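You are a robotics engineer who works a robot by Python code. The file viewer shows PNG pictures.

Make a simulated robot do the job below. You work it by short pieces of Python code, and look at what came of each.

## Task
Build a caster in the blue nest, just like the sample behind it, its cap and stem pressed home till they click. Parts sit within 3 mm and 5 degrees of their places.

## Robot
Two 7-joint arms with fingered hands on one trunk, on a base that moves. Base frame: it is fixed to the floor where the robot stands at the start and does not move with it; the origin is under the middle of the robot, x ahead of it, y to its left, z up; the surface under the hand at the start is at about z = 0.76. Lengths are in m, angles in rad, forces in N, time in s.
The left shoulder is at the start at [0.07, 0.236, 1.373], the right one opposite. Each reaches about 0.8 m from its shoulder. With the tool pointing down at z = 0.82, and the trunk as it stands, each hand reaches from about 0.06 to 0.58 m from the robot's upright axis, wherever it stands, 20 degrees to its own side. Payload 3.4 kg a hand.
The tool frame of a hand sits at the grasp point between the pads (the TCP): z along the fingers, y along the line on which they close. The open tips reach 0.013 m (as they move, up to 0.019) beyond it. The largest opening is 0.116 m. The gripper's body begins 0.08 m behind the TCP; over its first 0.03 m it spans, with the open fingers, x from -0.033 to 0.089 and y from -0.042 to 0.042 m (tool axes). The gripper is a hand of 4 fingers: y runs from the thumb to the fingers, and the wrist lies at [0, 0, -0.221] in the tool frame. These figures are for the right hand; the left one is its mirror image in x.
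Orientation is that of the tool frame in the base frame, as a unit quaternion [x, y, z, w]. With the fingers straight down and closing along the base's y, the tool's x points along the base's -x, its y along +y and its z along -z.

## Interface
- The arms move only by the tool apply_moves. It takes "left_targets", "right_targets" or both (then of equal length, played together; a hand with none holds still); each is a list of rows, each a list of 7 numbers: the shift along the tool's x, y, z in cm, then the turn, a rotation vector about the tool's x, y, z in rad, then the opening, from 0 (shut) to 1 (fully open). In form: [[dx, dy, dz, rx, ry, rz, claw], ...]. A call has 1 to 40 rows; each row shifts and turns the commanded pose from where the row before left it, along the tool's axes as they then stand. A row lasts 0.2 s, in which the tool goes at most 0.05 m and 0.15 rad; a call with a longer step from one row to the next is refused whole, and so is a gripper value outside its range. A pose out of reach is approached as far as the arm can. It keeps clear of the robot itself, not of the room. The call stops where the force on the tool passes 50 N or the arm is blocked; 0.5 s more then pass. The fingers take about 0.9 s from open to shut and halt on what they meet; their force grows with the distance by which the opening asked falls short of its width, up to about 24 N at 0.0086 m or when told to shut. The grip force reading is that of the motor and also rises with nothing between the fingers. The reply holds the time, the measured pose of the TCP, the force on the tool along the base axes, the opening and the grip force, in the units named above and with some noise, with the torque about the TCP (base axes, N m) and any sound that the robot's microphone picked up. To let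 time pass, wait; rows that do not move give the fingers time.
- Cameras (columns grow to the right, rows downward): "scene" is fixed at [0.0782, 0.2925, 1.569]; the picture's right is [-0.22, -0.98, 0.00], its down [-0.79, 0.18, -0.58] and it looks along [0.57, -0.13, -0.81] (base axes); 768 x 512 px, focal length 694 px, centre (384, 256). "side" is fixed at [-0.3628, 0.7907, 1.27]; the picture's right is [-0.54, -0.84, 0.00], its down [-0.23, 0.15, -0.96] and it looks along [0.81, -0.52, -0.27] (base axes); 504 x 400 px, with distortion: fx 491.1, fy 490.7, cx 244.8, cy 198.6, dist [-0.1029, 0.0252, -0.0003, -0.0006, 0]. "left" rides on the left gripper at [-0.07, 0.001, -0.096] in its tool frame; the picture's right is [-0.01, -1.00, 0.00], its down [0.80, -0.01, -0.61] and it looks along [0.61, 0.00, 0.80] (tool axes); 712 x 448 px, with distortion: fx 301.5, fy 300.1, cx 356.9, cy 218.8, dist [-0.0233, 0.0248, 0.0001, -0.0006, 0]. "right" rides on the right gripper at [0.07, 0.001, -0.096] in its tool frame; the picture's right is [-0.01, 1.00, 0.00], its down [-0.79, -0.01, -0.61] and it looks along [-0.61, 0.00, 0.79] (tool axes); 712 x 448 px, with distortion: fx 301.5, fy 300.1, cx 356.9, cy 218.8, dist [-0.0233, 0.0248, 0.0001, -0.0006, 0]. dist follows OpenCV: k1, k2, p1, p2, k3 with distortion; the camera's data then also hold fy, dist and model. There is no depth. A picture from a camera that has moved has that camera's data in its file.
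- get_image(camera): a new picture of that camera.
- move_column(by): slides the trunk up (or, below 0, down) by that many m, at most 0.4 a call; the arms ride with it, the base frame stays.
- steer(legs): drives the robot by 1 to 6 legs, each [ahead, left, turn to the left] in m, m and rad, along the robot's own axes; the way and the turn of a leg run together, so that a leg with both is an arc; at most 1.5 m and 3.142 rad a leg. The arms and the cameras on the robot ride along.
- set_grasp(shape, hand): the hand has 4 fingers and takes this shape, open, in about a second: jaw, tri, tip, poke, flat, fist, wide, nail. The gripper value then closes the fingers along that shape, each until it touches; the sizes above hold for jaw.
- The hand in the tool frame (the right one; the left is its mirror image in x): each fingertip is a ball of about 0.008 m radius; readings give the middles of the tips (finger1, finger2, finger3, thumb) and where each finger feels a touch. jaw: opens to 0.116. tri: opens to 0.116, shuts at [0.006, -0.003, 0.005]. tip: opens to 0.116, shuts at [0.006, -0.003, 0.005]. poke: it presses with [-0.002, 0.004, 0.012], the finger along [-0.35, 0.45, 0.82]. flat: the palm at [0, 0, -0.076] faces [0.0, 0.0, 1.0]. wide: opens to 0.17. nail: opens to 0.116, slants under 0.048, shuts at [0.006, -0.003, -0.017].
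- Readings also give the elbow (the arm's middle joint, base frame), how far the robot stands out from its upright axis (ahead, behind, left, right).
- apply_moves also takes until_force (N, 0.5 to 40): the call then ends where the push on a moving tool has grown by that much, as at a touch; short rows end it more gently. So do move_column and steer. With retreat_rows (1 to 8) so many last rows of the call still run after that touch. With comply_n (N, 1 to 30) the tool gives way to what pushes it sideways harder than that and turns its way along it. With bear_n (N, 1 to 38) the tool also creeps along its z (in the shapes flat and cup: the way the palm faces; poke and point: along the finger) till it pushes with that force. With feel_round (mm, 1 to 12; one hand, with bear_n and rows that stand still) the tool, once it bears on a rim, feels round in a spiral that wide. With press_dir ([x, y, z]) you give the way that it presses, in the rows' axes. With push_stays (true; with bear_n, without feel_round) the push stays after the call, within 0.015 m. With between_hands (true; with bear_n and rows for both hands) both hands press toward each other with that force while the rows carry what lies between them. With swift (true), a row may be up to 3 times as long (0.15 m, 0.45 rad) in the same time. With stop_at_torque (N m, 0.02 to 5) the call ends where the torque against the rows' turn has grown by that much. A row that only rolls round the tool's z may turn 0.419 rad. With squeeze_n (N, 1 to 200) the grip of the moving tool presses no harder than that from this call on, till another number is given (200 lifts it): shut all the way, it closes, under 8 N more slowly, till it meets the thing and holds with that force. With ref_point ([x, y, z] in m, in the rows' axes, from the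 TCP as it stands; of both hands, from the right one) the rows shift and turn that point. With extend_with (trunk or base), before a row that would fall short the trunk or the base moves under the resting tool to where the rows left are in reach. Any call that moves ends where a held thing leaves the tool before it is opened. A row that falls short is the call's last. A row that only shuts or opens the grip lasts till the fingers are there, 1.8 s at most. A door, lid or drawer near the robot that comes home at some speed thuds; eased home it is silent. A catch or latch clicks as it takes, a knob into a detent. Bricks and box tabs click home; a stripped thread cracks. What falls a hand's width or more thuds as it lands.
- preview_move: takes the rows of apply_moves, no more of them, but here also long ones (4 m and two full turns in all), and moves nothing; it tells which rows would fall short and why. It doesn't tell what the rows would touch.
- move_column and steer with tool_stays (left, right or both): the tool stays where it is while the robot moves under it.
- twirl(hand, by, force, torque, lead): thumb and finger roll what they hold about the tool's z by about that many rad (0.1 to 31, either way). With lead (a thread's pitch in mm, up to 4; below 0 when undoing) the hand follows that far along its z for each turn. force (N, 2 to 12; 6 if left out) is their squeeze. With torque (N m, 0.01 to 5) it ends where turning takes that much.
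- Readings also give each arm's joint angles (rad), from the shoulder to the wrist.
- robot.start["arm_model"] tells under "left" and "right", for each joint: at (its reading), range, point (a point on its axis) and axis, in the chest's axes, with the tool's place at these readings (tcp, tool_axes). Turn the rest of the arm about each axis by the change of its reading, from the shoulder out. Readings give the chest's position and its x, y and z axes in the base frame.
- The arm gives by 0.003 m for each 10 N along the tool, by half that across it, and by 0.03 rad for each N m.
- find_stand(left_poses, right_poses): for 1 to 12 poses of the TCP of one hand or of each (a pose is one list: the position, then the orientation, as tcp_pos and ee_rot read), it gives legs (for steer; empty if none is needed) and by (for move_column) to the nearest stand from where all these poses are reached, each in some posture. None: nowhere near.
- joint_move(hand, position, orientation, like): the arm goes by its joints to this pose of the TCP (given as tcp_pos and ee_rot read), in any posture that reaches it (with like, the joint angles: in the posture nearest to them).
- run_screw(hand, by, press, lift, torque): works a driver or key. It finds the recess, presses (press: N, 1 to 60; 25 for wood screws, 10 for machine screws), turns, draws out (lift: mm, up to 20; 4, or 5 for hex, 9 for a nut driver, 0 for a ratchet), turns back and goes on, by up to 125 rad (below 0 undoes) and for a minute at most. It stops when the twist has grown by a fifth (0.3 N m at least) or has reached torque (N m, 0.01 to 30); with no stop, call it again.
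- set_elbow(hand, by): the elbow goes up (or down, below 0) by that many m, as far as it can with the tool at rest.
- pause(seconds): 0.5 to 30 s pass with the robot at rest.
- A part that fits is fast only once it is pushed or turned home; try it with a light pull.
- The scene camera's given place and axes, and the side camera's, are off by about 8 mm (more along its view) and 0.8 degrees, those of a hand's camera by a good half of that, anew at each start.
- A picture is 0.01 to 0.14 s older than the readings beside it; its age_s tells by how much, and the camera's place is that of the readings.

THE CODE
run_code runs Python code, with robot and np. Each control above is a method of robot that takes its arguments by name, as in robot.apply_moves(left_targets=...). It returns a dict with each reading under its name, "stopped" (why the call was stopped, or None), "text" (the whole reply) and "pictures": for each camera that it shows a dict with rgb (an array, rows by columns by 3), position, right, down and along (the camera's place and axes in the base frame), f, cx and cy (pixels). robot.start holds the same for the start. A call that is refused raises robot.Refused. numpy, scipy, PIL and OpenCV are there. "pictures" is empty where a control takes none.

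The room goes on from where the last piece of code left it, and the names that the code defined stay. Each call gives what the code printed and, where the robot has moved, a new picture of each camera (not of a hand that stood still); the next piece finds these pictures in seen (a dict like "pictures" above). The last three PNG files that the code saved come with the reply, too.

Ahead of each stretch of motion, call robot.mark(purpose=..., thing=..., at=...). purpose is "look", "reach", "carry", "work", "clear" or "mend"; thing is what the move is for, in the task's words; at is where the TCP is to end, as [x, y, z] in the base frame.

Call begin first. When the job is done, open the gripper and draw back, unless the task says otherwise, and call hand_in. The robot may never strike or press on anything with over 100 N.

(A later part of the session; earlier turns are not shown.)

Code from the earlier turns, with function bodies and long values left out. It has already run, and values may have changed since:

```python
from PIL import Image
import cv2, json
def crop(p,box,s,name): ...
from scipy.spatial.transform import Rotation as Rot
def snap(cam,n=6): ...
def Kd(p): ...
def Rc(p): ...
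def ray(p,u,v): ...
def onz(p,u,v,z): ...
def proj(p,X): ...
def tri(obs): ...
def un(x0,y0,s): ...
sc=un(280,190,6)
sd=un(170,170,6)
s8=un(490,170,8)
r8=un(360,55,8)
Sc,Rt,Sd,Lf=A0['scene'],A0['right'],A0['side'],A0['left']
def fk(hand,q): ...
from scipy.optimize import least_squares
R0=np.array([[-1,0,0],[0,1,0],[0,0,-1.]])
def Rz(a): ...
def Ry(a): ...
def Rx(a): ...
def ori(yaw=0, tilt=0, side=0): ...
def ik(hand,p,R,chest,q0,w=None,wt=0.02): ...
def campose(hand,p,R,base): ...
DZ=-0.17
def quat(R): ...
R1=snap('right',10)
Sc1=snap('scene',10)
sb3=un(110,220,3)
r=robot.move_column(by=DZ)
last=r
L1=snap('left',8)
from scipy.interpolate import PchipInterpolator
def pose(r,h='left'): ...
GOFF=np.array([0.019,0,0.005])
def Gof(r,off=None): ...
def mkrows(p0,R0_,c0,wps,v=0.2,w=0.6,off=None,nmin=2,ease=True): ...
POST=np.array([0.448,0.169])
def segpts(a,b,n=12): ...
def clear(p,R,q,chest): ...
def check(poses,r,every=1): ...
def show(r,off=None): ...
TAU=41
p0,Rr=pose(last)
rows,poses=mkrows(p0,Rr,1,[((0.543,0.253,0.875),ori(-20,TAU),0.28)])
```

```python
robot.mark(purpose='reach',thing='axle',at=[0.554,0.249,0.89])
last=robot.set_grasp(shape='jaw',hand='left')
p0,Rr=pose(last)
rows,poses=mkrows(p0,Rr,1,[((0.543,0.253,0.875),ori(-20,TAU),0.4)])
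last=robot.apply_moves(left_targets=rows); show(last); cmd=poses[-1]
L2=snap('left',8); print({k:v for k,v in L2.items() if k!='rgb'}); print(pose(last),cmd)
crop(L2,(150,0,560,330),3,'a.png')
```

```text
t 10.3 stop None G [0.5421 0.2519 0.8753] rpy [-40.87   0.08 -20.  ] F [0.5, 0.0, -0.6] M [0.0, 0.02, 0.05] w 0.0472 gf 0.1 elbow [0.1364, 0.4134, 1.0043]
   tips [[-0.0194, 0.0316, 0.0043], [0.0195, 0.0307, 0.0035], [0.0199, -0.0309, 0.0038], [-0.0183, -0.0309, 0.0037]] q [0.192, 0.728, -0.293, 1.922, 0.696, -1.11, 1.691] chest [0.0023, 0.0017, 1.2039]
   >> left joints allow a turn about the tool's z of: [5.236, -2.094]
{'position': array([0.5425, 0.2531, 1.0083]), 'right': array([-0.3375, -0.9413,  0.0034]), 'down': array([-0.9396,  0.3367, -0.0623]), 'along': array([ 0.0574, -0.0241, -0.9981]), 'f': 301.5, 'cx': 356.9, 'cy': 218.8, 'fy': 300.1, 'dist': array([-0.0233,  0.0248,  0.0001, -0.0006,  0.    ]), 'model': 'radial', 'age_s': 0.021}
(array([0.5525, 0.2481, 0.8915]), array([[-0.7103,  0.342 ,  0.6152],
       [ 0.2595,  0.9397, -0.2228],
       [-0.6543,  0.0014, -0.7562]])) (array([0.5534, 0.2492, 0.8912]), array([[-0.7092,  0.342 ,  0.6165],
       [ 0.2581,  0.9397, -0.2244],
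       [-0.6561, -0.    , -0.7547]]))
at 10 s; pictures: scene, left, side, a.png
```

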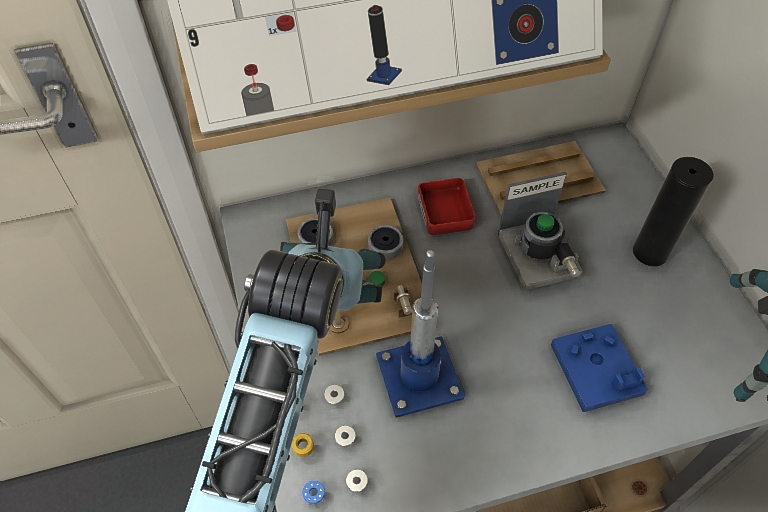

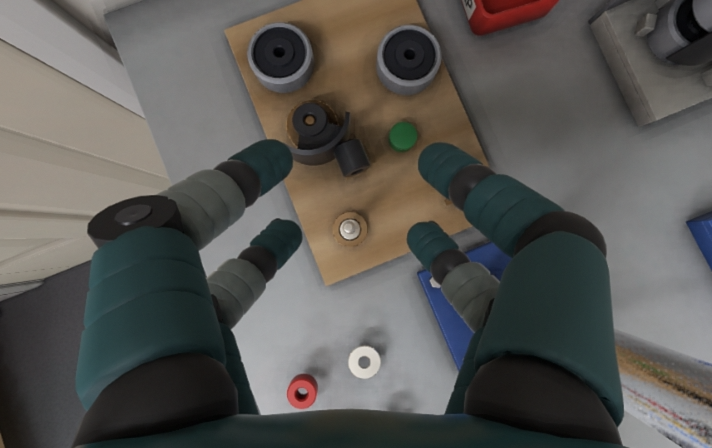

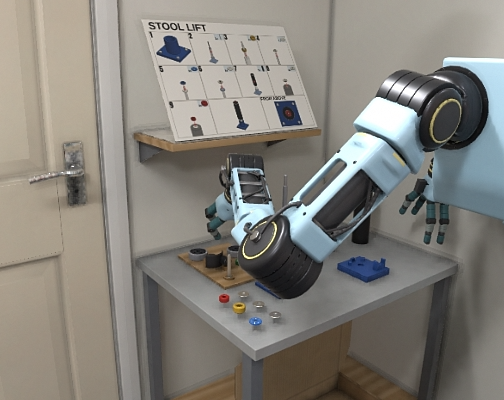

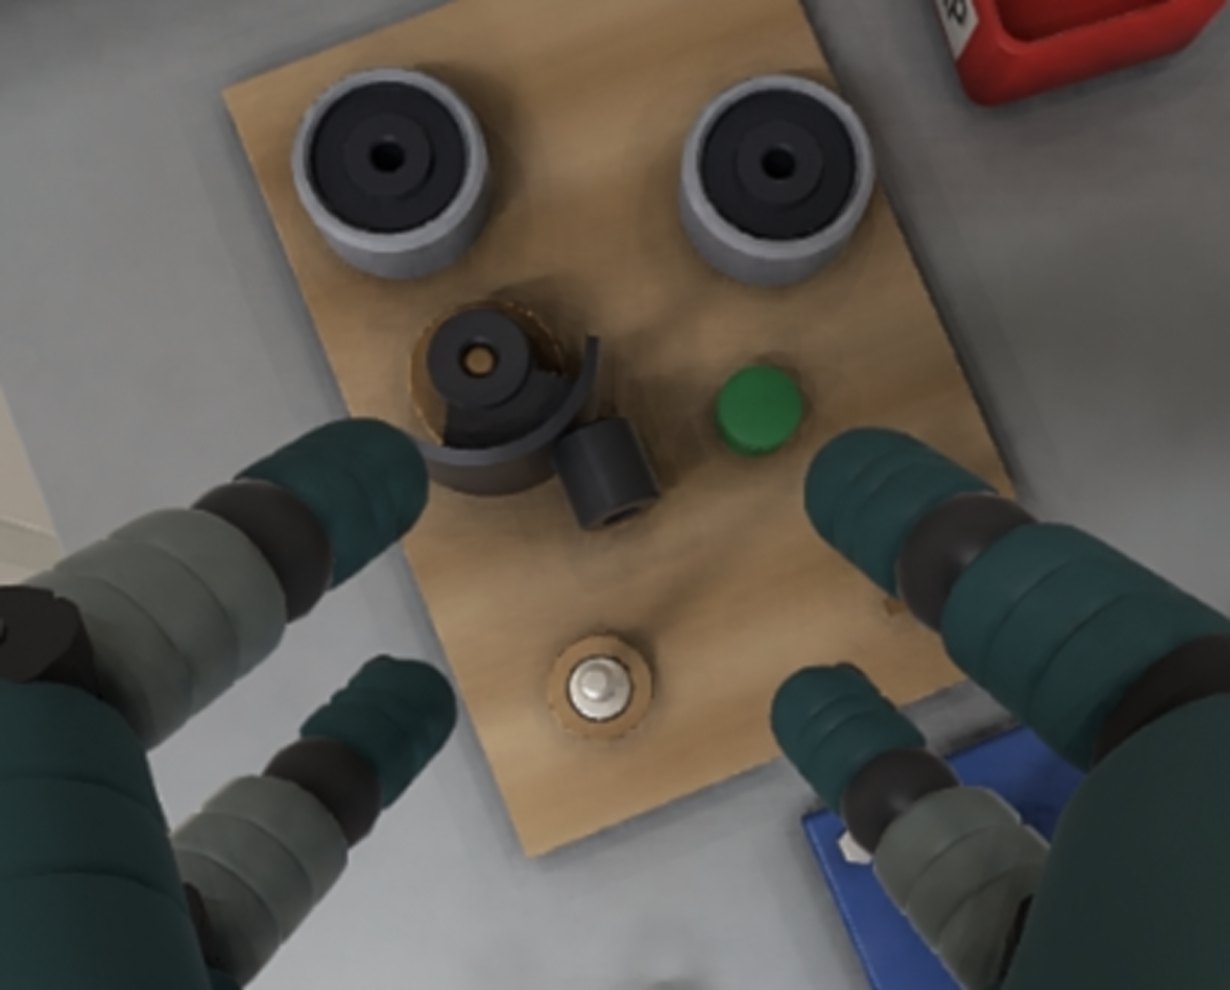

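```python
def snap(cam,n=6):
    acc=None;P_=[]
    for i in range(n):
        r=robot.get_image(camera=cam); p=r['pictures'][cam]; P_.append([p[k] for k in('position','right','down','along')])
        acc=p['rgb'].astype(np.float32) if acc is None else acc+p['rgb']
    p=dict(p); p['rgb']=np.clip(acc/n+0.5,0,255).astype(np.uint8); P_=np.array(P_); m=P_.mean(0)
    p.update(position=m[0],right=m[1],down=m[2],along=m[3],sd=P_.std(0).max(1),cam=cam)
    return p
L2=snap('left',8); print(L2['sd'],L2['position']); R2=snap('right',8); print(R2['sd'],R2['position']); Sc2=snap('scene',8)
crop(Sc1,(270,320,480,512),6,'a.png')
crop(R2,(200,195,480,435),5,'b.png')
crop(Lf,(340,0,620,170),5,'c.png')
```

```text
[0. 0. 0. 0.] [0.5425 0.2531 1.0083]
[0. 0. 0. 0.] [ 0.3175 -0.2659  0.9608]
at 10 s; pictures: a.png, b.png, c.png
```

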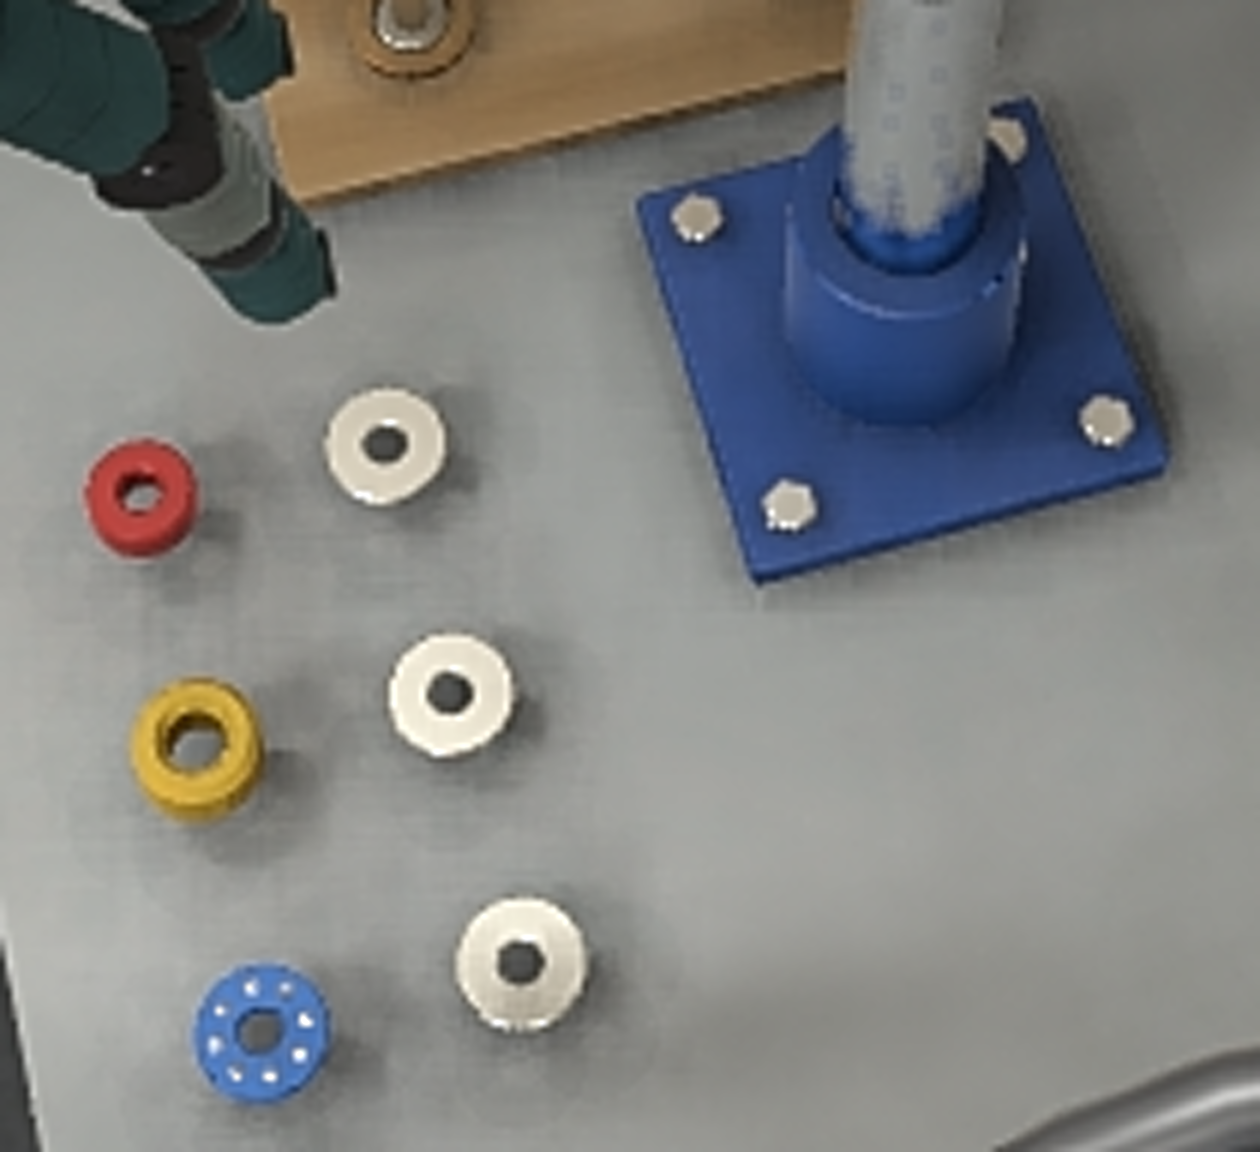

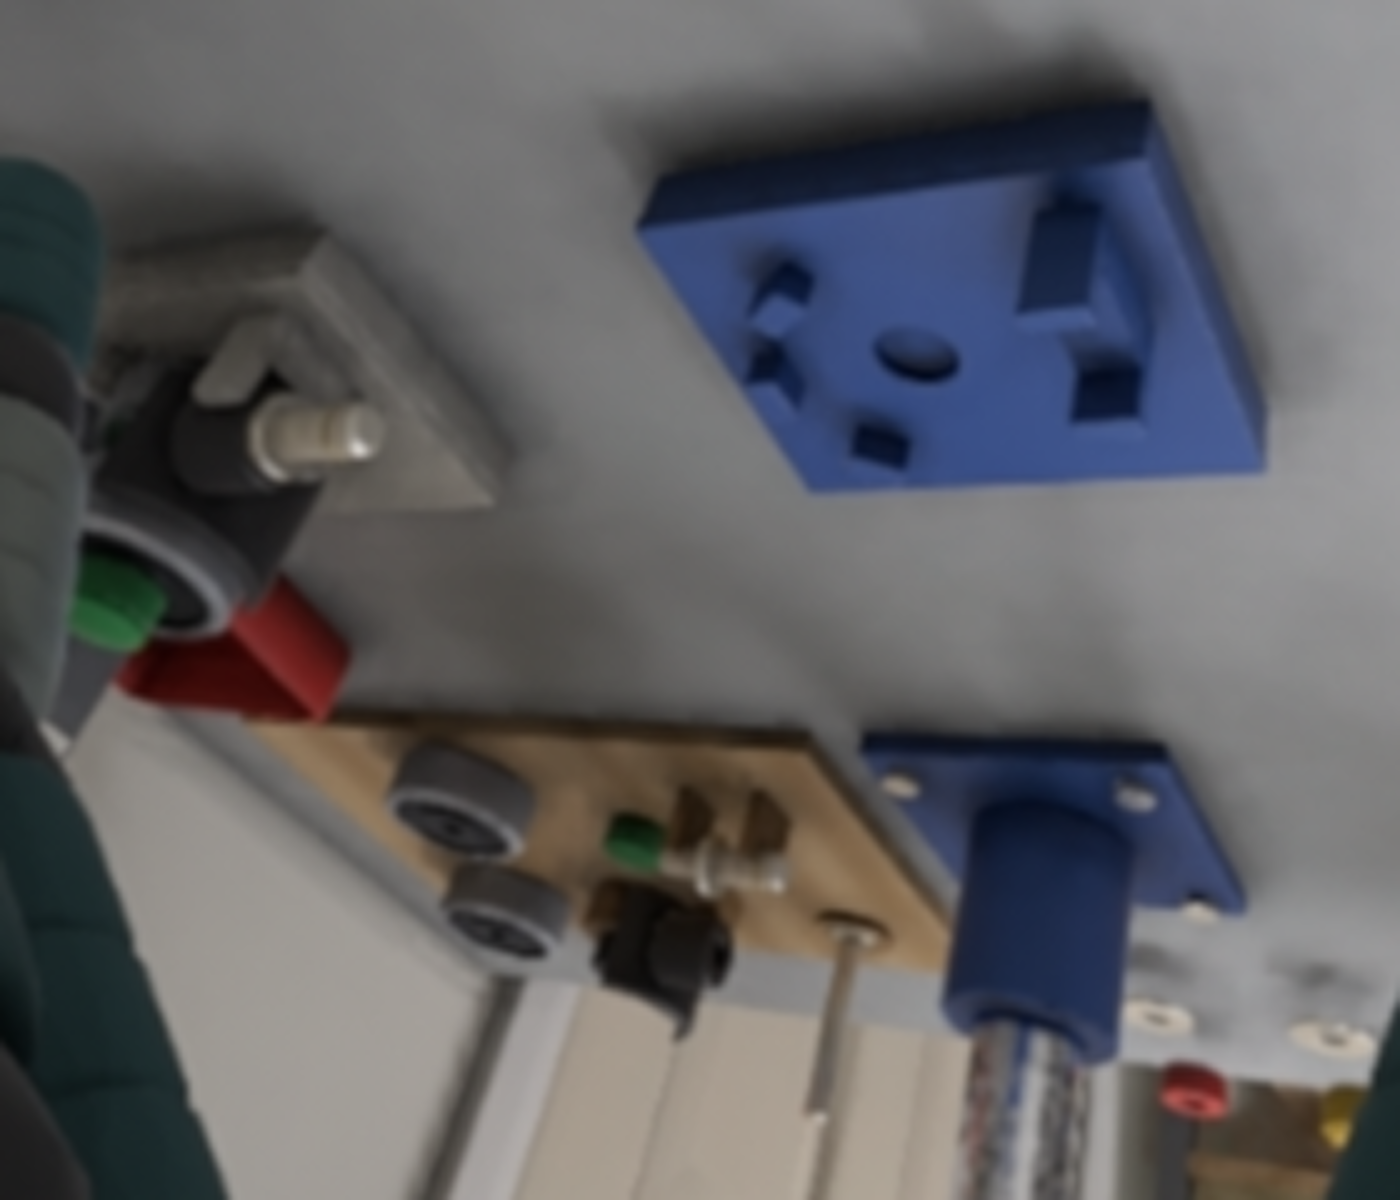

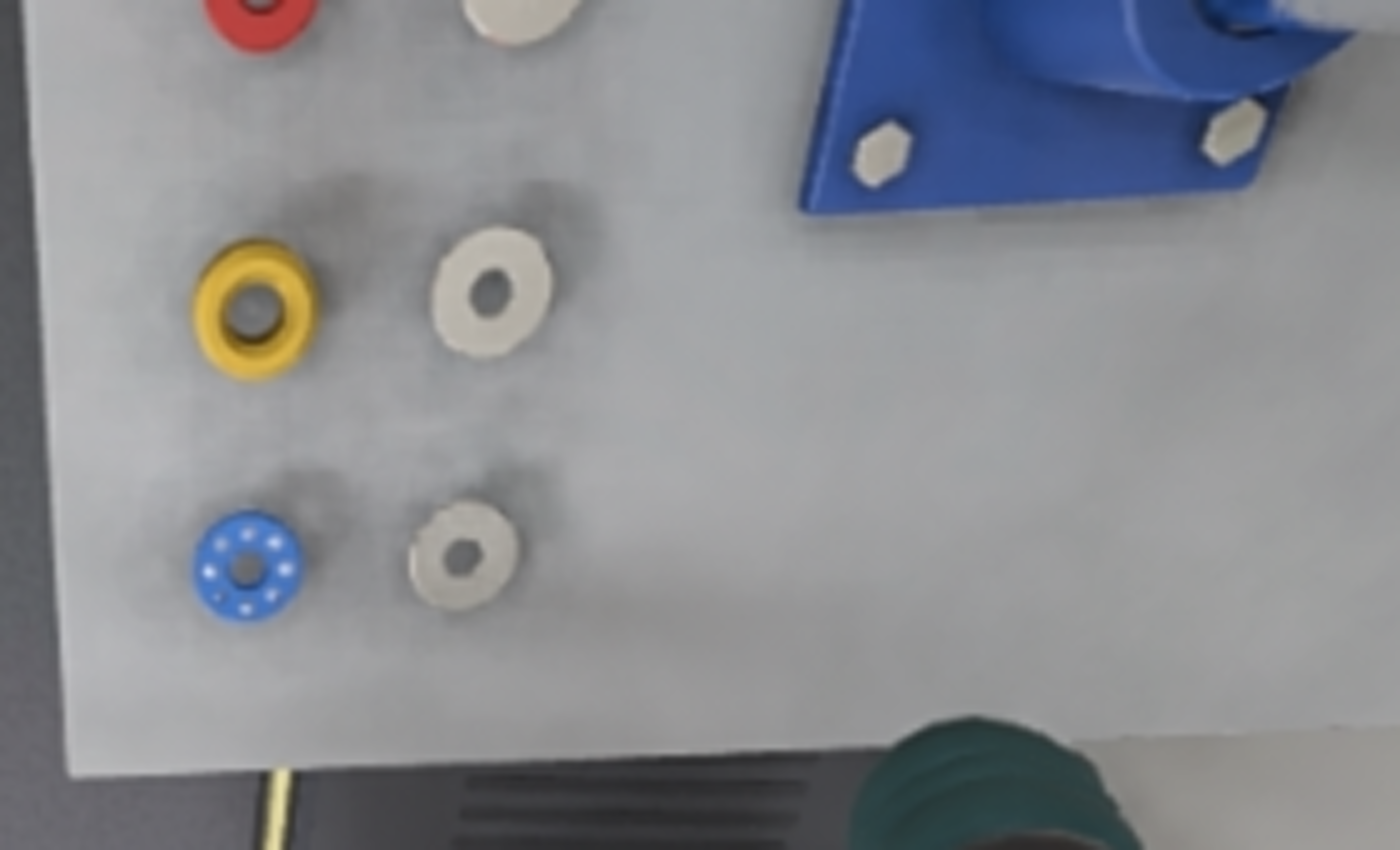

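```python
crop(L1,(330,0,712,250),4,'a.png')
crop(L2,(270,250,500,420),6,'b.png')
crop(Rt,(480,0,712,220),5,'c.png')
```

```text
at 10 s; pictures: a.png, b.png, c.png
```

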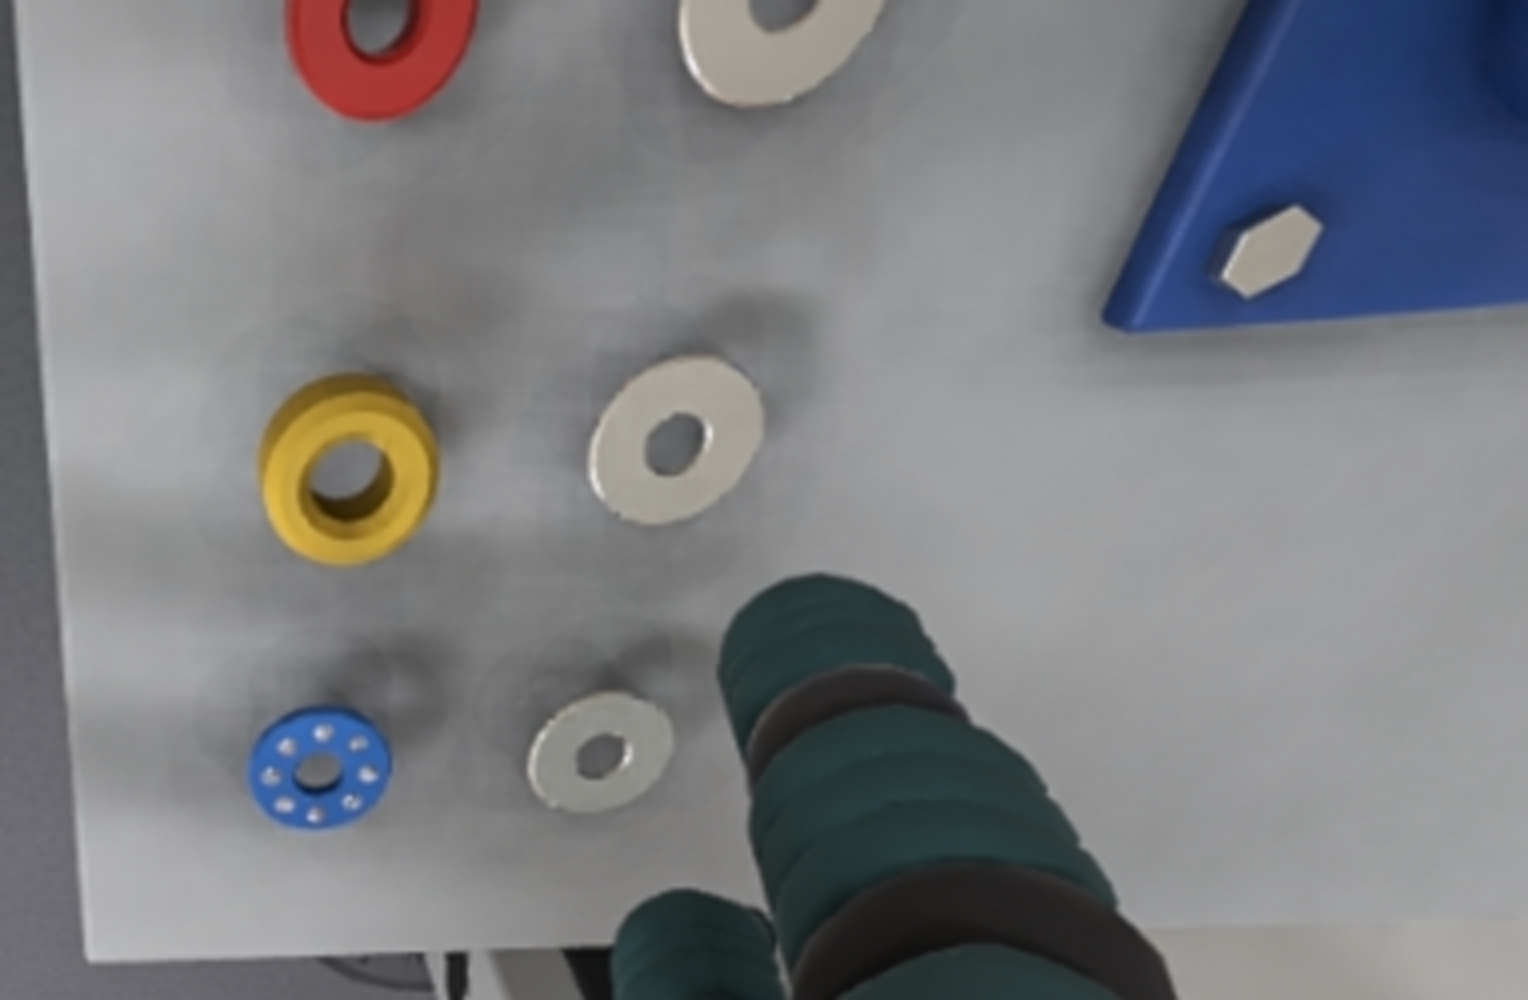

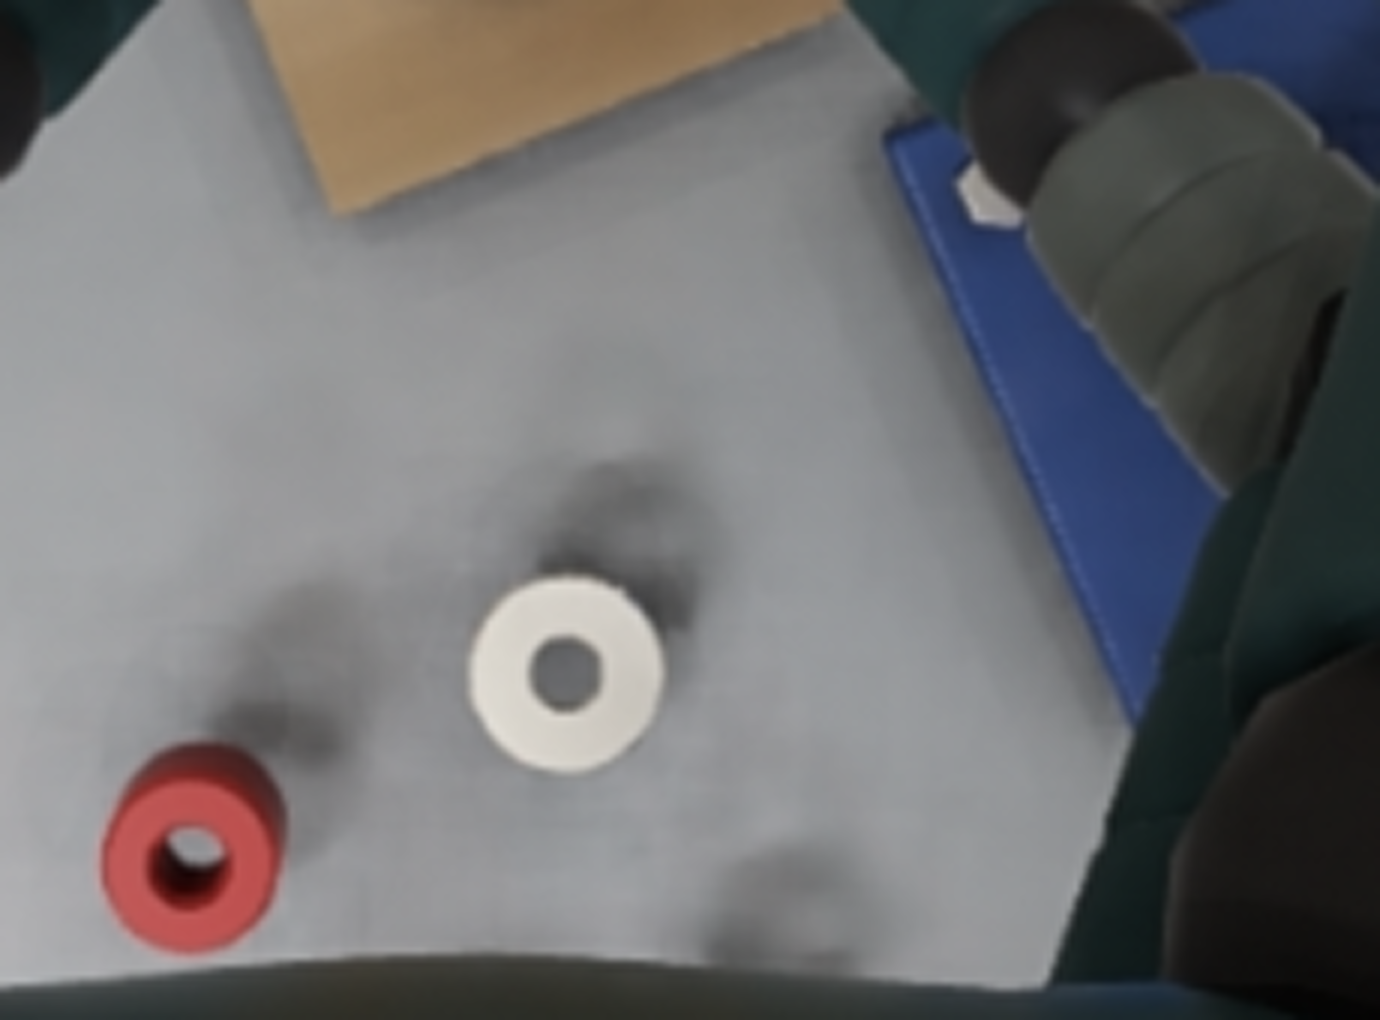

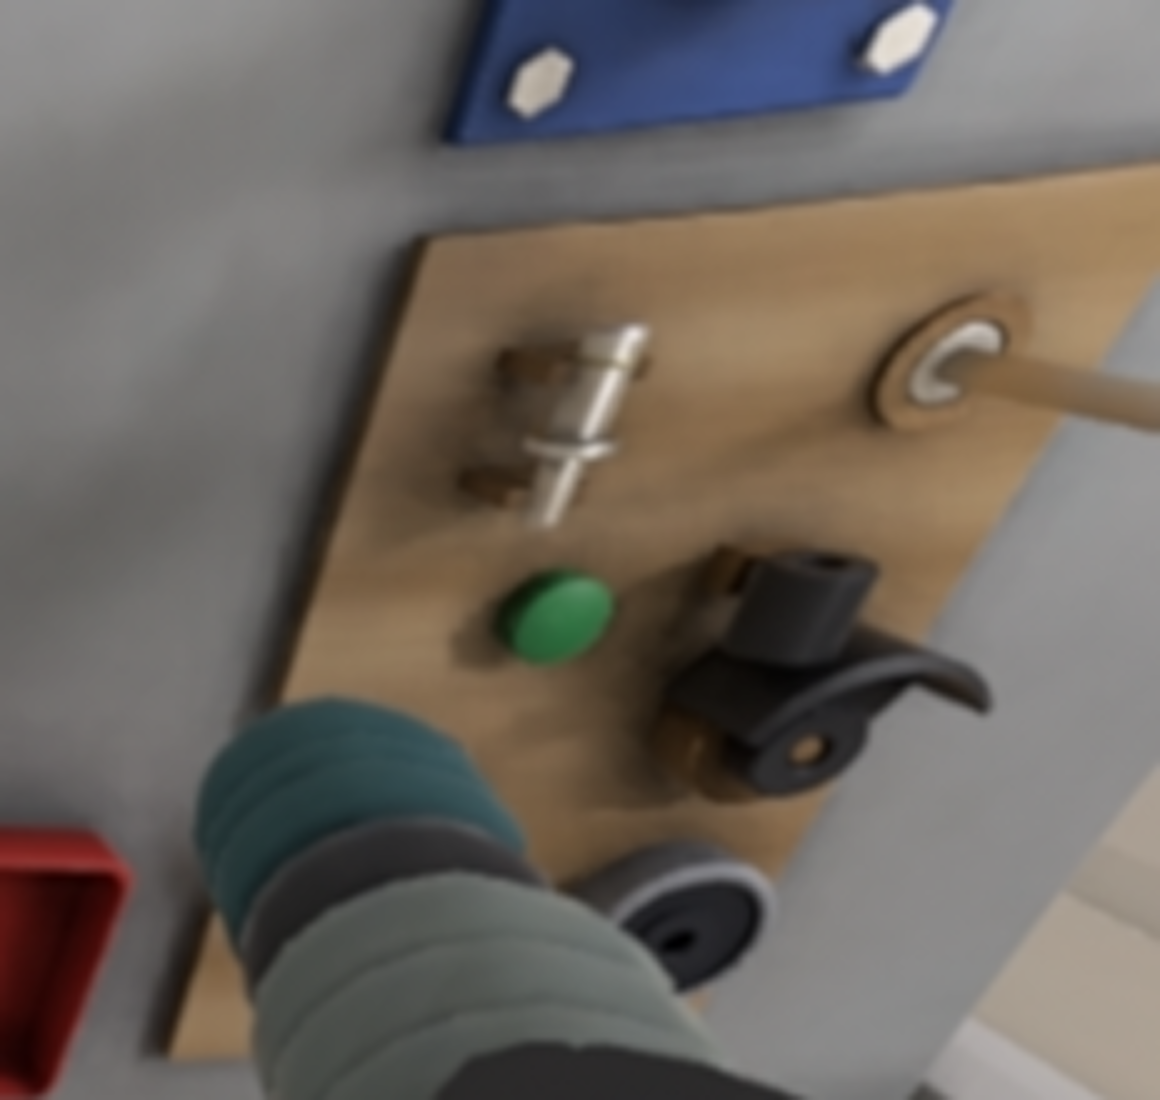

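```python
V={'Sc':(Sc1,'scene'),'Sd':(Sd,'side'),'Rt':(Rt,'right'),'R1':(R1,'right'),'R2':(R2,'right'),'Lf':(Lf,'left'),'L1':(L1,'left'),'L2':(L2,'left')}
OB=[]
def add(v,f,d,s=0.4):
    for k,(X,Y) in d.items(): OB.append((v,k,*f(X,Y),s))
add('Sc',un(270,320,6),dict(w1=(385,444),w2=(451,693),w3=(521,962),red=(140,490),yel=(195,740),blu=(260,1030),b_fl=(697,216),b_nl=(790,503),b_nr=(1106,420)),.3)
add('Sc',sc,dict(wA=(210,245),wB=(631,291),hub=(273,431),cap=(583,527),axt=(337,662),axb=(350,801),bfr=(665,48),bfl=(36,177),post=(898,380)))
add('Sc',un(540,310,9),dict(nh=(511,440),n_nl=(405,875),n_nr=(975,712),n_fl=(112,268),n_fr=(650,122)),.6)
add('Sc',s8,dict(scap=(447,405)))
add('Sd',sd,dict(w1=(441,744),w2=(532,803),w3=(633,868),red=(325,757),yel=(415,812),blu=(513,905),b_fl=(546,665),b_nl=(660,735),b_nr=(797,688),wA=(168,487),wB=(397,468),cap=(418,541),axt=(353,508),post=(693,27),scap=(848,320),nh=(1143,569),bnl=(330,708),bfl=(48,512)),.5)
add('Rt',un(480,0,5),dict(b_fr=(541,82),b_fl=(902,38),bnr=(428,238),cap=(562,617),hub=(809,750),wA=(680,941),axb=(958,364),bfr=(168,1060)))
add('Rt',r8,dict(scap=(428,742)))
add('R1',un(240,110,5),dict(nh=(838,294),n_fr=(642,200),n_fl=(748,438),n_nl=(1084,375),n_nr=(1008,100),b_fr=(793,757),b_nr=(981,740),b_nl=(1028,861),w1=(991,989),w2=(1133,987),red=(1020,1074),yel=(1158,1082),wB=(421,848),wA=(441,974),cap=(568,866),axt=(719,1063),bnr=(720,738),bfr=(240,777),scap=(222,538)),.5)
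add('R2',un(200,195,5),dict(nh=(917,354),n_fr=(637,228),n_fl=(811,492),n_nl=(1267,471),n_nr=(1149,157),b_fr=(900,786),b_nr=(1136,798),b_nl=(1199,911),w1=(1158,1018),w2=(1332,1039),red=(1193,1104),wB=(454,826),wA=(499,934),axt=(817,1115),bnr=(808,745)),.5)
add('Lf',un(340,0,5),dict(w2=(491,292),w3=(463,556),yel=(254,316),blu=(247,569),b_nl=(884,154),b_nr=(1235,132),tc=(70,778)),.3)
add('L1',un(330,0,4),dict(w2=(677,443),w3=(602,755),yel=(348,484),blu=(319,773),b_nl=(1272,251),tc=(88,962)),.3)
add('L2',un(270,250,6),dict(w1=(566,674),red=(189,866),bnl=(337,217)),.3)
add('L2',un(150,0,3),dict(wA=(387,156),wB=(778,163),hub=(479,358),cap=(760,403),axt=(597,682),axb=(600,689),bfl=(223,92)),.4)
def corr(p,c):
    R=Rc(p); q=dict(p); q['position']=np.array(p['position'])+R.T@c[:3]
    Rn=Rot.from_rotvec(c[3:]).as_matrix().T@R; q['right'],q['down'],q['along']=Rn; return q
def ba(extra=None):
    names=sorted({o[1] for o in OB}); names=[n for n in names if sum(o[1]==n for o in OB)>=2]
    X0=np.array([tri([(V[o[0]][0],o[2],o[3]) for o in OB if o[1]==n])[0] for n in names])
    cams=['scene','side','right','left']; hv=[v for v in V if V[v][1] in('left','right')]
    sg={'scene':(.008,.014),'side':(.008,.014),'right':(.004,.008),'left':(.004,.008)}
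    by={v:[o for o in OB if o[0]==v and o[1] in names] for v in V}
    def unp(x): return dict(zip(cams,x[:24].reshape(4,6))),dict(zip(hv,x[24:24+6*len(hv)].reshape(-1,6))),dict(zip(names,x[24+6*len(hv):].reshape(-1,3)))
    def f(x):
        C,E,X=unp(x); res=[]
        for v,os_ in by.items():
            if not os_: continue
            q=corr(V[v][0],C[V[v][1]]+E.get(v,0)); uv=proj(q,[X[o[1]] for o in os_])
            res.append(((uv-np.array([o[2:4] for o in os_]))/np.array([o[4] for o in os_])[:,None]).ravel())
        for c in cams: res.append(C[c]/np.repeat(sg[c],3))
        for v in hv: res.append(E[v]/np.repeat((.0004,.0015),3))
        if extra: res.append(extra(C,X))
        return np.concatenate(res)
    s=least_squares(f,np.r_[np.zeros(24+6*len(hv)),X0.ravel()],loss='soft_l1',f_scale=2,x_scale=.001)
    C,E,X=unp(s.x); cov=np.linalg.inv(s.jac.T@s.jac); sd_=np.sqrt(np.diag(cov))
    for i,c in enumerate(cams): print(c,(C[c]*1000).round(1),'+-',(sd_[6*i:6*i+6]*1000).round(1))
    for v,os_ in by.items():
        if not os_: continue
        q=corr(V[v][0],C[V[v][1]]+E.get(v,0)); e=proj(q,[X[o[1]] for o in os_])-np.array([o[2:4] for o in os_])
        print(v,'rms %.2f'%np.sqrt((e**2).mean()),[(o[1],x.round(1)) for o,x in zip(os_,e) if np.abs(x).max()>1.0],(E.get(v,np.zeros(1))*1000).round(1))
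    return C,E,X
C,E,X=ba()
for k,v in X.items(): print(k,v)
q=corr(L2,C['left']); p,R=pose(last)
print('tips',proj(q,[p+R@t for t in last['left_fingertips']]),proj(L2,[p+R@t for t in last['left_fingertips']]))
```

```text
scene [-2.8  0.3  7.3  3.3  1.2 -3.3] +- [3.6 3.5 2.6 3.9 4.  3.3]
side [ -1.7   1.4  -6.1  -6.5   3.7 -11.6] +- [4.  4.3 4.8 3.6 3.3 4.1]
right [ 1.   0.2  5.   1.1 -2.  -1.4] +- [1.1 1.6 1.2 2.6 2.7 2.9]
left [ 3.4  1.9 -0.3 -0.2  3.4 -7. ] +- [1.9 1.4 1.2 3.2 3.  3. ]
Sc rms 0.24 [] [0.]
Sd rms 0.24 [] [0.]
Rt rms 0.28 [] [ 0.1  0.1  0.1 -0.2 -0.4  1.4]
R1 rms 0.22 [] [ 0.1 -0.2 -0.2  0.3  0.6 -0.2]
R2 rms 0.20 [] [-0.2  0.2  0.1 -0.1 -0.3 -1.2]
Lf rms 0.12 [] [-0.1 -0.3 -0.1  1.2 -0.8 -0.2]
L1 rms 0.09 [] [-0.1  0.3  0.1 -0.7 -0.2 -0.2]
L2 rms 0.17 [] [ 0.3 -0.  -0.1 -0.5  1.1  0.2]
axb [0.5468 0.2517 0.7718]
axt [0.5466 0.2515 0.8272]
b_fl [0.4863 0.2009 0.7723]
b_fr [0.4904 0.1328 0.7728]
b_nl [0.4186 0.1964 0.7718]
b_nr [0.4226 0.1288 0.7721]
bfl [0.7394 0.2956 0.7667]
bfr [0.7466 0.136  0.7677]
blu [0.3352 0.3178 0.7775]
bnl [0.5104 0.2847 0.7653]
bnr [0.5189 0.1259 0.7662]
cap [0.6029 0.1876 0.7778]
hub [0.632  0.2527 0.7937]
n_fl [ 0.462  -0.013   0.7767]
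n_fr [ 0.4663 -0.0967  0.7779]
n_nl [ 0.3649 -0.0185  0.7764]
n_nr [ 0.3691 -0.1023  0.778 ]
nh [ 0.423  -0.0572  0.7773]
post [0.4531 0.167  1.0288]
red [0.4448 0.3244 0.7834]
scap [ 0.6078 -0.0461  0.8346]
tc [0.2726 0.3583 0.7579]
w1 [0.4477 0.2747 0.7751]
w2 [0.393  0.2711 0.7752]
w3 [0.3382 0.2677 0.7748]
wA [0.6939 0.2579 0.7856]
wB [0.6593 0.1637 0.786 ]
yel [0.3897 0.3214 0.7863]
tips [[262.7895 152.4772]
 [279.8319 235.3264]
 [419.9143 237.1903]
 [434.6583 158.3296]] [[272.4465 158.2231]
 [288.5379 240.2508]
 [428.9165 241.1304]
 [444.8205 162.786 ]]
at 10 s; pictures: none, as the robot has not moved
```

```python
from scipy.ndimage import map_coordinates, gaussian_filter1d
def samp(p,uv):
    im=p['rgb'].astype(float); return np.stack([map_coordinates(im[...,c],[uv[...,1],uv[...,0]],order=1,mode='nearest') for c in range(3)],-1)
def edge(p,a,b,n=41,sign=0):
    uv=np.linspace(a,b,n); c=samp(p,uv); L=np.linalg.norm(np.array(b)-a)/(n-1)
    g=gaussian_filter1d(c,0.6/L,axis=0,order=1,mode='nearest')/L
    m=np.linalg.norm(g,axis=1) if sign==0 else np.maximum(0,sign*g.sum(1))
    i=int(np.argmax(m[1:-1]))+1; d=m[i-1]-2*m[i]+m[i+1]; t=i+(0.5*(m[i-1]-m[i+1])/d if d<0 else 0)
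    return np.array(a)+(np.array(b)-a)*t/(n-1),m[i]
def tipfit(p,c,rad,a0,a1):
    pts=[]
    for a in np.radians(np.linspace(a0,a1,25)):
        d=np.array([np.cos(a),-np.sin(a)]); e,m=edge(p,c+d*(rad-6),c+d*(rad+6)); pts.append(e)
    pts=np.array(pts); rays=np.array([ray(p,*e)[1] for e in pts])
    def f(x): return np.arccos(np.clip(rays@ray(p,x[0],x[1])[1],-1,1))*300-x[2]
    s=least_squares(f,[*c,rad],loss='soft_l1',f_scale=.4); return s.x,np.sqrt((s.fun**2).mean()),pts
def over(p,box,s,name,pts=(),col=(255,0,0)):
    x0,y0,x1,y1=box
    im=cv2.resize(np.ascontiguousarray(p['rgb'][y0:y1,x0:x1]),None,fx=s,fy=s,interpolation=cv2.INTER_CUBIC)
    for u,v in pts: cv2.circle(im,(int(round((u-x0+.5)*s-.5)),int(round((v-y0+.5)*s-.5))),2,col,-1)
    Image.fromarray(im).save(name)
allp=[]
for c,rad,a0,a1 in [((271,161),22,-45,115),((284,237),18,-35,90),((424.3,239.3),18,95,215),((440,164.5),22,65,225)]:
    x,e,pts=tipfit(L2,np.array(c),rad,a0,a1); print(x,e); allp+=list(pts)+[x[:2]]
p,R=pose(last)
print([0.008/np.linalg.norm(p+R@t-L2['position'])*300 for t in last['left_fingertips']])
over(L2,(235,125,475,275),6,'a.png',allp)
```

```text
[270.9996 160.2702  19.9412] 0.1973936160085693
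[284.5154 236.2416  16.5696] 0.11911521843258908
[423.8862 238.5478  16.9528] 0.11300008108909873
[438.793  163.3731  20.03  ] 0.1551753865148343
[np.float64(20.84787567386972), np.float64(17.723967692358592), np.float64(17.571576322427777), np.float64(20.75033837753056)]
at 10 s; pictures: a.png
```

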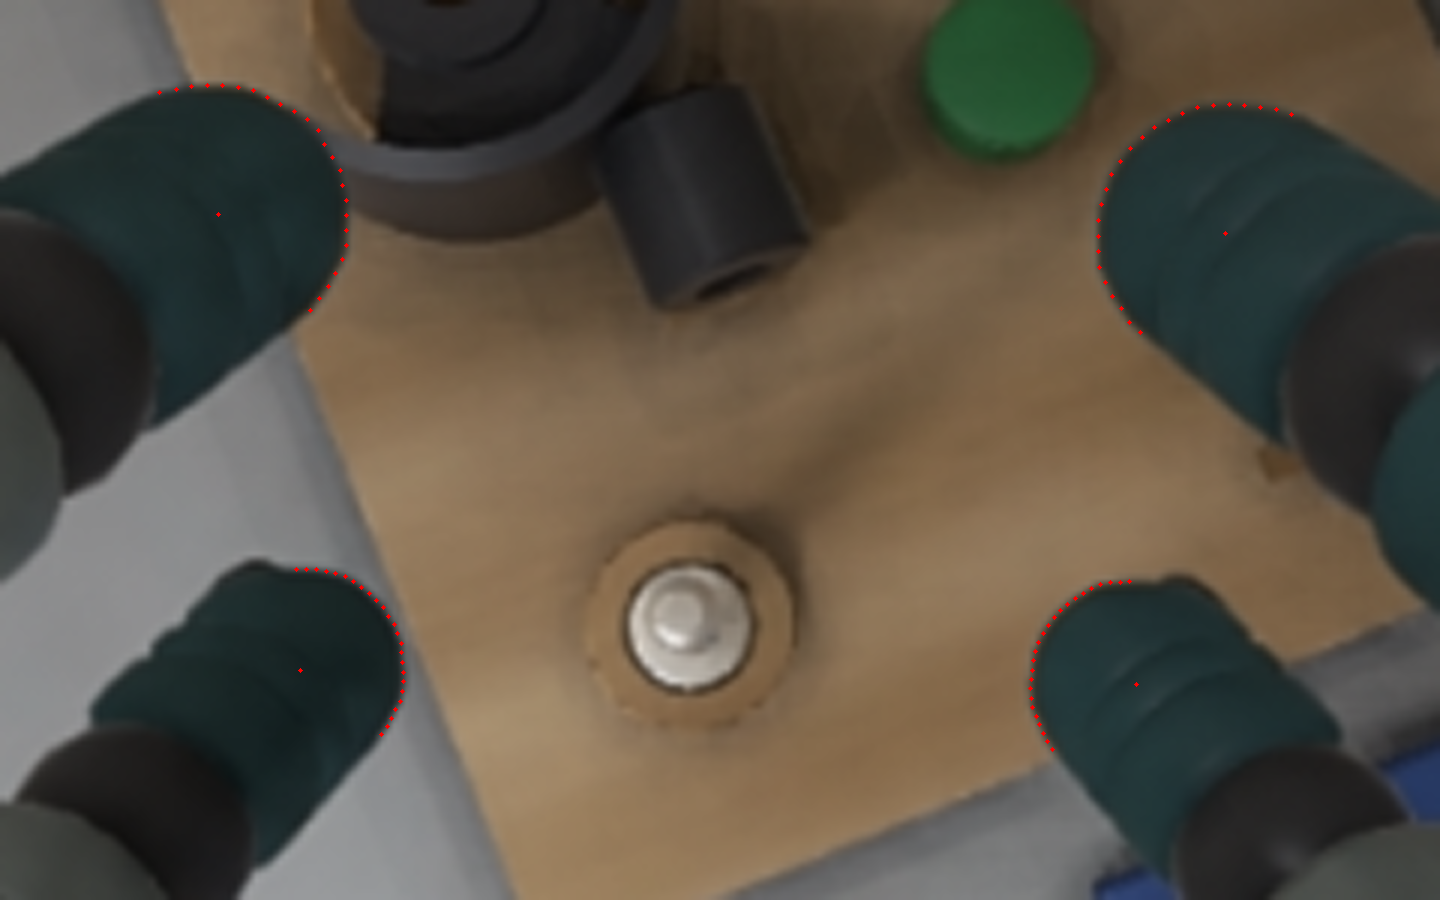

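```python
TIPS=[(L2,pose(last),np.array([[-.019,.031,.0038],[.019,.031,.0038],[.019,-.031,.0038],[-.019,-.031,.0038]]),np.array([[271.0,160.27],[284.5,236.24],[423.9,238.55],[438.8,163.37]]))]
def extra(C,X):
    res=[]
    for pic,(p,R),T_,uv in TIPS: res+=list(((proj(corr(pic,C['left']),p+T_@R.T)-uv)/0.8).ravel())
    for g in [('b_fl','b_fr','b_nl','b_nr'),('bfl','bfr','bnl','bnr'),('n_fl','n_fr','n_nl','n_nr','nh'),('w1','w2','w3'),('wA','wB')]:
        z=np.array([X[k][2] for k in g]); res+=list((z-z.mean())/.0002)
    res+=list((X['axt']-X['axb'])[:2]/.0003)
    return np.array(res)
C,E,X=ba(extra)
for k,v in X.items(): print(k,v)
print(extra(C,X)[:8].round(1))
def LC(p): return corr(p,C['left'])
def RC(p): return corr(p,C['right'])
def fitcirc(p,c,rad,band=.002,a0=0,a1=360,sign=0,n=48,fixr=False,skip=()):
    c=np.array(c,float); pts=[];ms=[]
    for it in range(2):
        pts=[];ms=[]
        for a in np.linspace(a0,a1,n,endpoint=False):
            if any((a-s0)%360<(s1-s0)%360 for s0,s1 in skip): continue
            d=np.array([np.cos(np.radians(a)),np.sin(np.radians(a)),0]); uv=proj(p,[c+d*(rad-band),c+d*(rad+band)])
            e,m=edge(p,uv[0],uv[1],sign=sign); pts.append(e); ms.append(m)
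        W=np.array([onz(p,*e,c[2])[:2] for e in pts]); w=np.sqrt(np.clip(np.array(ms)/np.median(ms),0,1))
        s=least_squares(lambda x:w*(np.linalg.norm(W-x[:2],axis=1)-(rad if fixr else x[2]))*1000,[c[0],c[1],rad],loss='cauchy',f_scale=.15)
        c[:2]=s.x[:2]; rad=rad if fixr else s.x[2]; band*=.7
    return c,rad,float(np.median(np.abs(s.fun))),pts
q=LC(L2); allp=[]
for nm,c,rad,kw in [('head',X['axb'],.008,dict(sign=-1,band=.0015)),('wA in',X['wA'],.021,dict(sign=1)),('wB in',X['wB'],.021,dict(sign=1)),('wA out',X['wA'],.025,dict(a0=-80,a1=80)),('wB out',X['wB'],.025,dict(a0=-110,a1=50)),('cap',X['cap'],.011,dict(a0=-110,a1=50)),('hub',X['hub'],.012,dict(a0=-90,a1=90))]:
    c,rad,e,pts=fitcirc(q,c,rad,**kw); print(nm,c,round(rad,5),round(e,3)); allp+=pts
over(L2,(235,10,455,250),5,'a.png',allp)
```

```text
scene [-2.2 -1.5  6.6  3.2 -1.   1.4] +- [3.1 3.3 1.6 3.5 3.5 2. ]
side [-4.  -2.9 -6.1 -9.   4.4 -7.4] +- [3.4 4.  3.8 3.3 2.9 3.2]
right [ 1.   0.8  4.7  0.2 -2.7  3.3] +- [1.  1.4 1.  2.3 2.2 1.9]
left [ 1.5 -0.1 -2.4 -3.4  3.1 -4.9] +- [0.4 0.4 0.5 2.9 2.6 2. ]
Sc rms 0.29 [('n_nr', array([-0.2,  1.3]))] [0.]
Sd rms 0.25 [] [0.]
Rt rms 0.30 [] [ 0.1  0.1  0.  -0.1 -0.   1.5]
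R1 rms 0.24 [] [ 0.  -0.2 -0.1  0.2  0.1 -0.2]
R2 rms 0.20 [] [-0.1  0.1  0.1 -0.1 -0.1 -1. ]
Lf rms 0.12 [] [-0.1 -0.3 -0.1  1.3 -1.  -0.2]
L1 rms 0.09 [] [-0.1  0.7  0.1 -1.5 -0.   0.1]
L2 rms 0.19 [] [ 0.3 -0.1  0.2 -0.1  1.1  0.4]
axb [0.5488 0.253  0.7727]
axt [0.5488 0.2529 0.8282]
b_fl [0.4881 0.2024 0.773 ]
b_fr [0.492  0.1345 0.773 ]
b_nl [0.4201 0.1982 0.773 ]
b_nr [0.4239 0.1305 0.773 ]
bfl [0.7423 0.2967 0.7672]
bfr [0.7495 0.1369 0.7672]
blu [0.3371 0.3198 0.7789]
bnl [0.5124 0.2862 0.7672]
bnr [0.5204 0.1268 0.7672]
cap [0.6049 0.1887 0.7785]
hub [0.6344 0.2539 0.7945]
n_fl [ 0.463  -0.0117  0.777 ]
n_fr [ 0.4675 -0.0953  0.7771]
n_nl [ 0.3655 -0.0169  0.777 ]
n_nr [ 0.3697 -0.1004  0.7771]
nh [ 0.4239 -0.0556  0.777 ]
post [0.4545 0.1675 1.0297]
red [0.4467 0.3262 0.785 ]
scap [ 0.6092 -0.0455  0.8342]
tc [0.2748 0.3602 0.7596]
w1 [0.4494 0.2764 0.7764]
w2 [0.3947 0.2729 0.7764]
w3 [0.34   0.2697 0.7763]
wA [0.6965 0.2589 0.7865]
wB [0.6616 0.1645 0.7865]
yel [0.3916 0.3233 0.7877]
[-0.1 -0.4  0.2  1.6 -0.2  0.4  0.1 -1.8]
head [0.5491 0.2538 0.7727] 0.00779 0.055
wA in [0.6963 0.2597 0.7865] 0.02062 0.113
wB in [0.6613 0.165  0.7865] 0.0206 0.131
wA out [0.6956 0.2597 0.7865] 0.02464 0.13
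wB out [0.6616 0.1645 0.7865] 0.02374 0.051
cap [0.605  0.1894 0.7785] 0.01095 0.054
hub [0.6347 0.2549 0.7945] 0.01245 0.07
at 10 s; pictures: a.png
```

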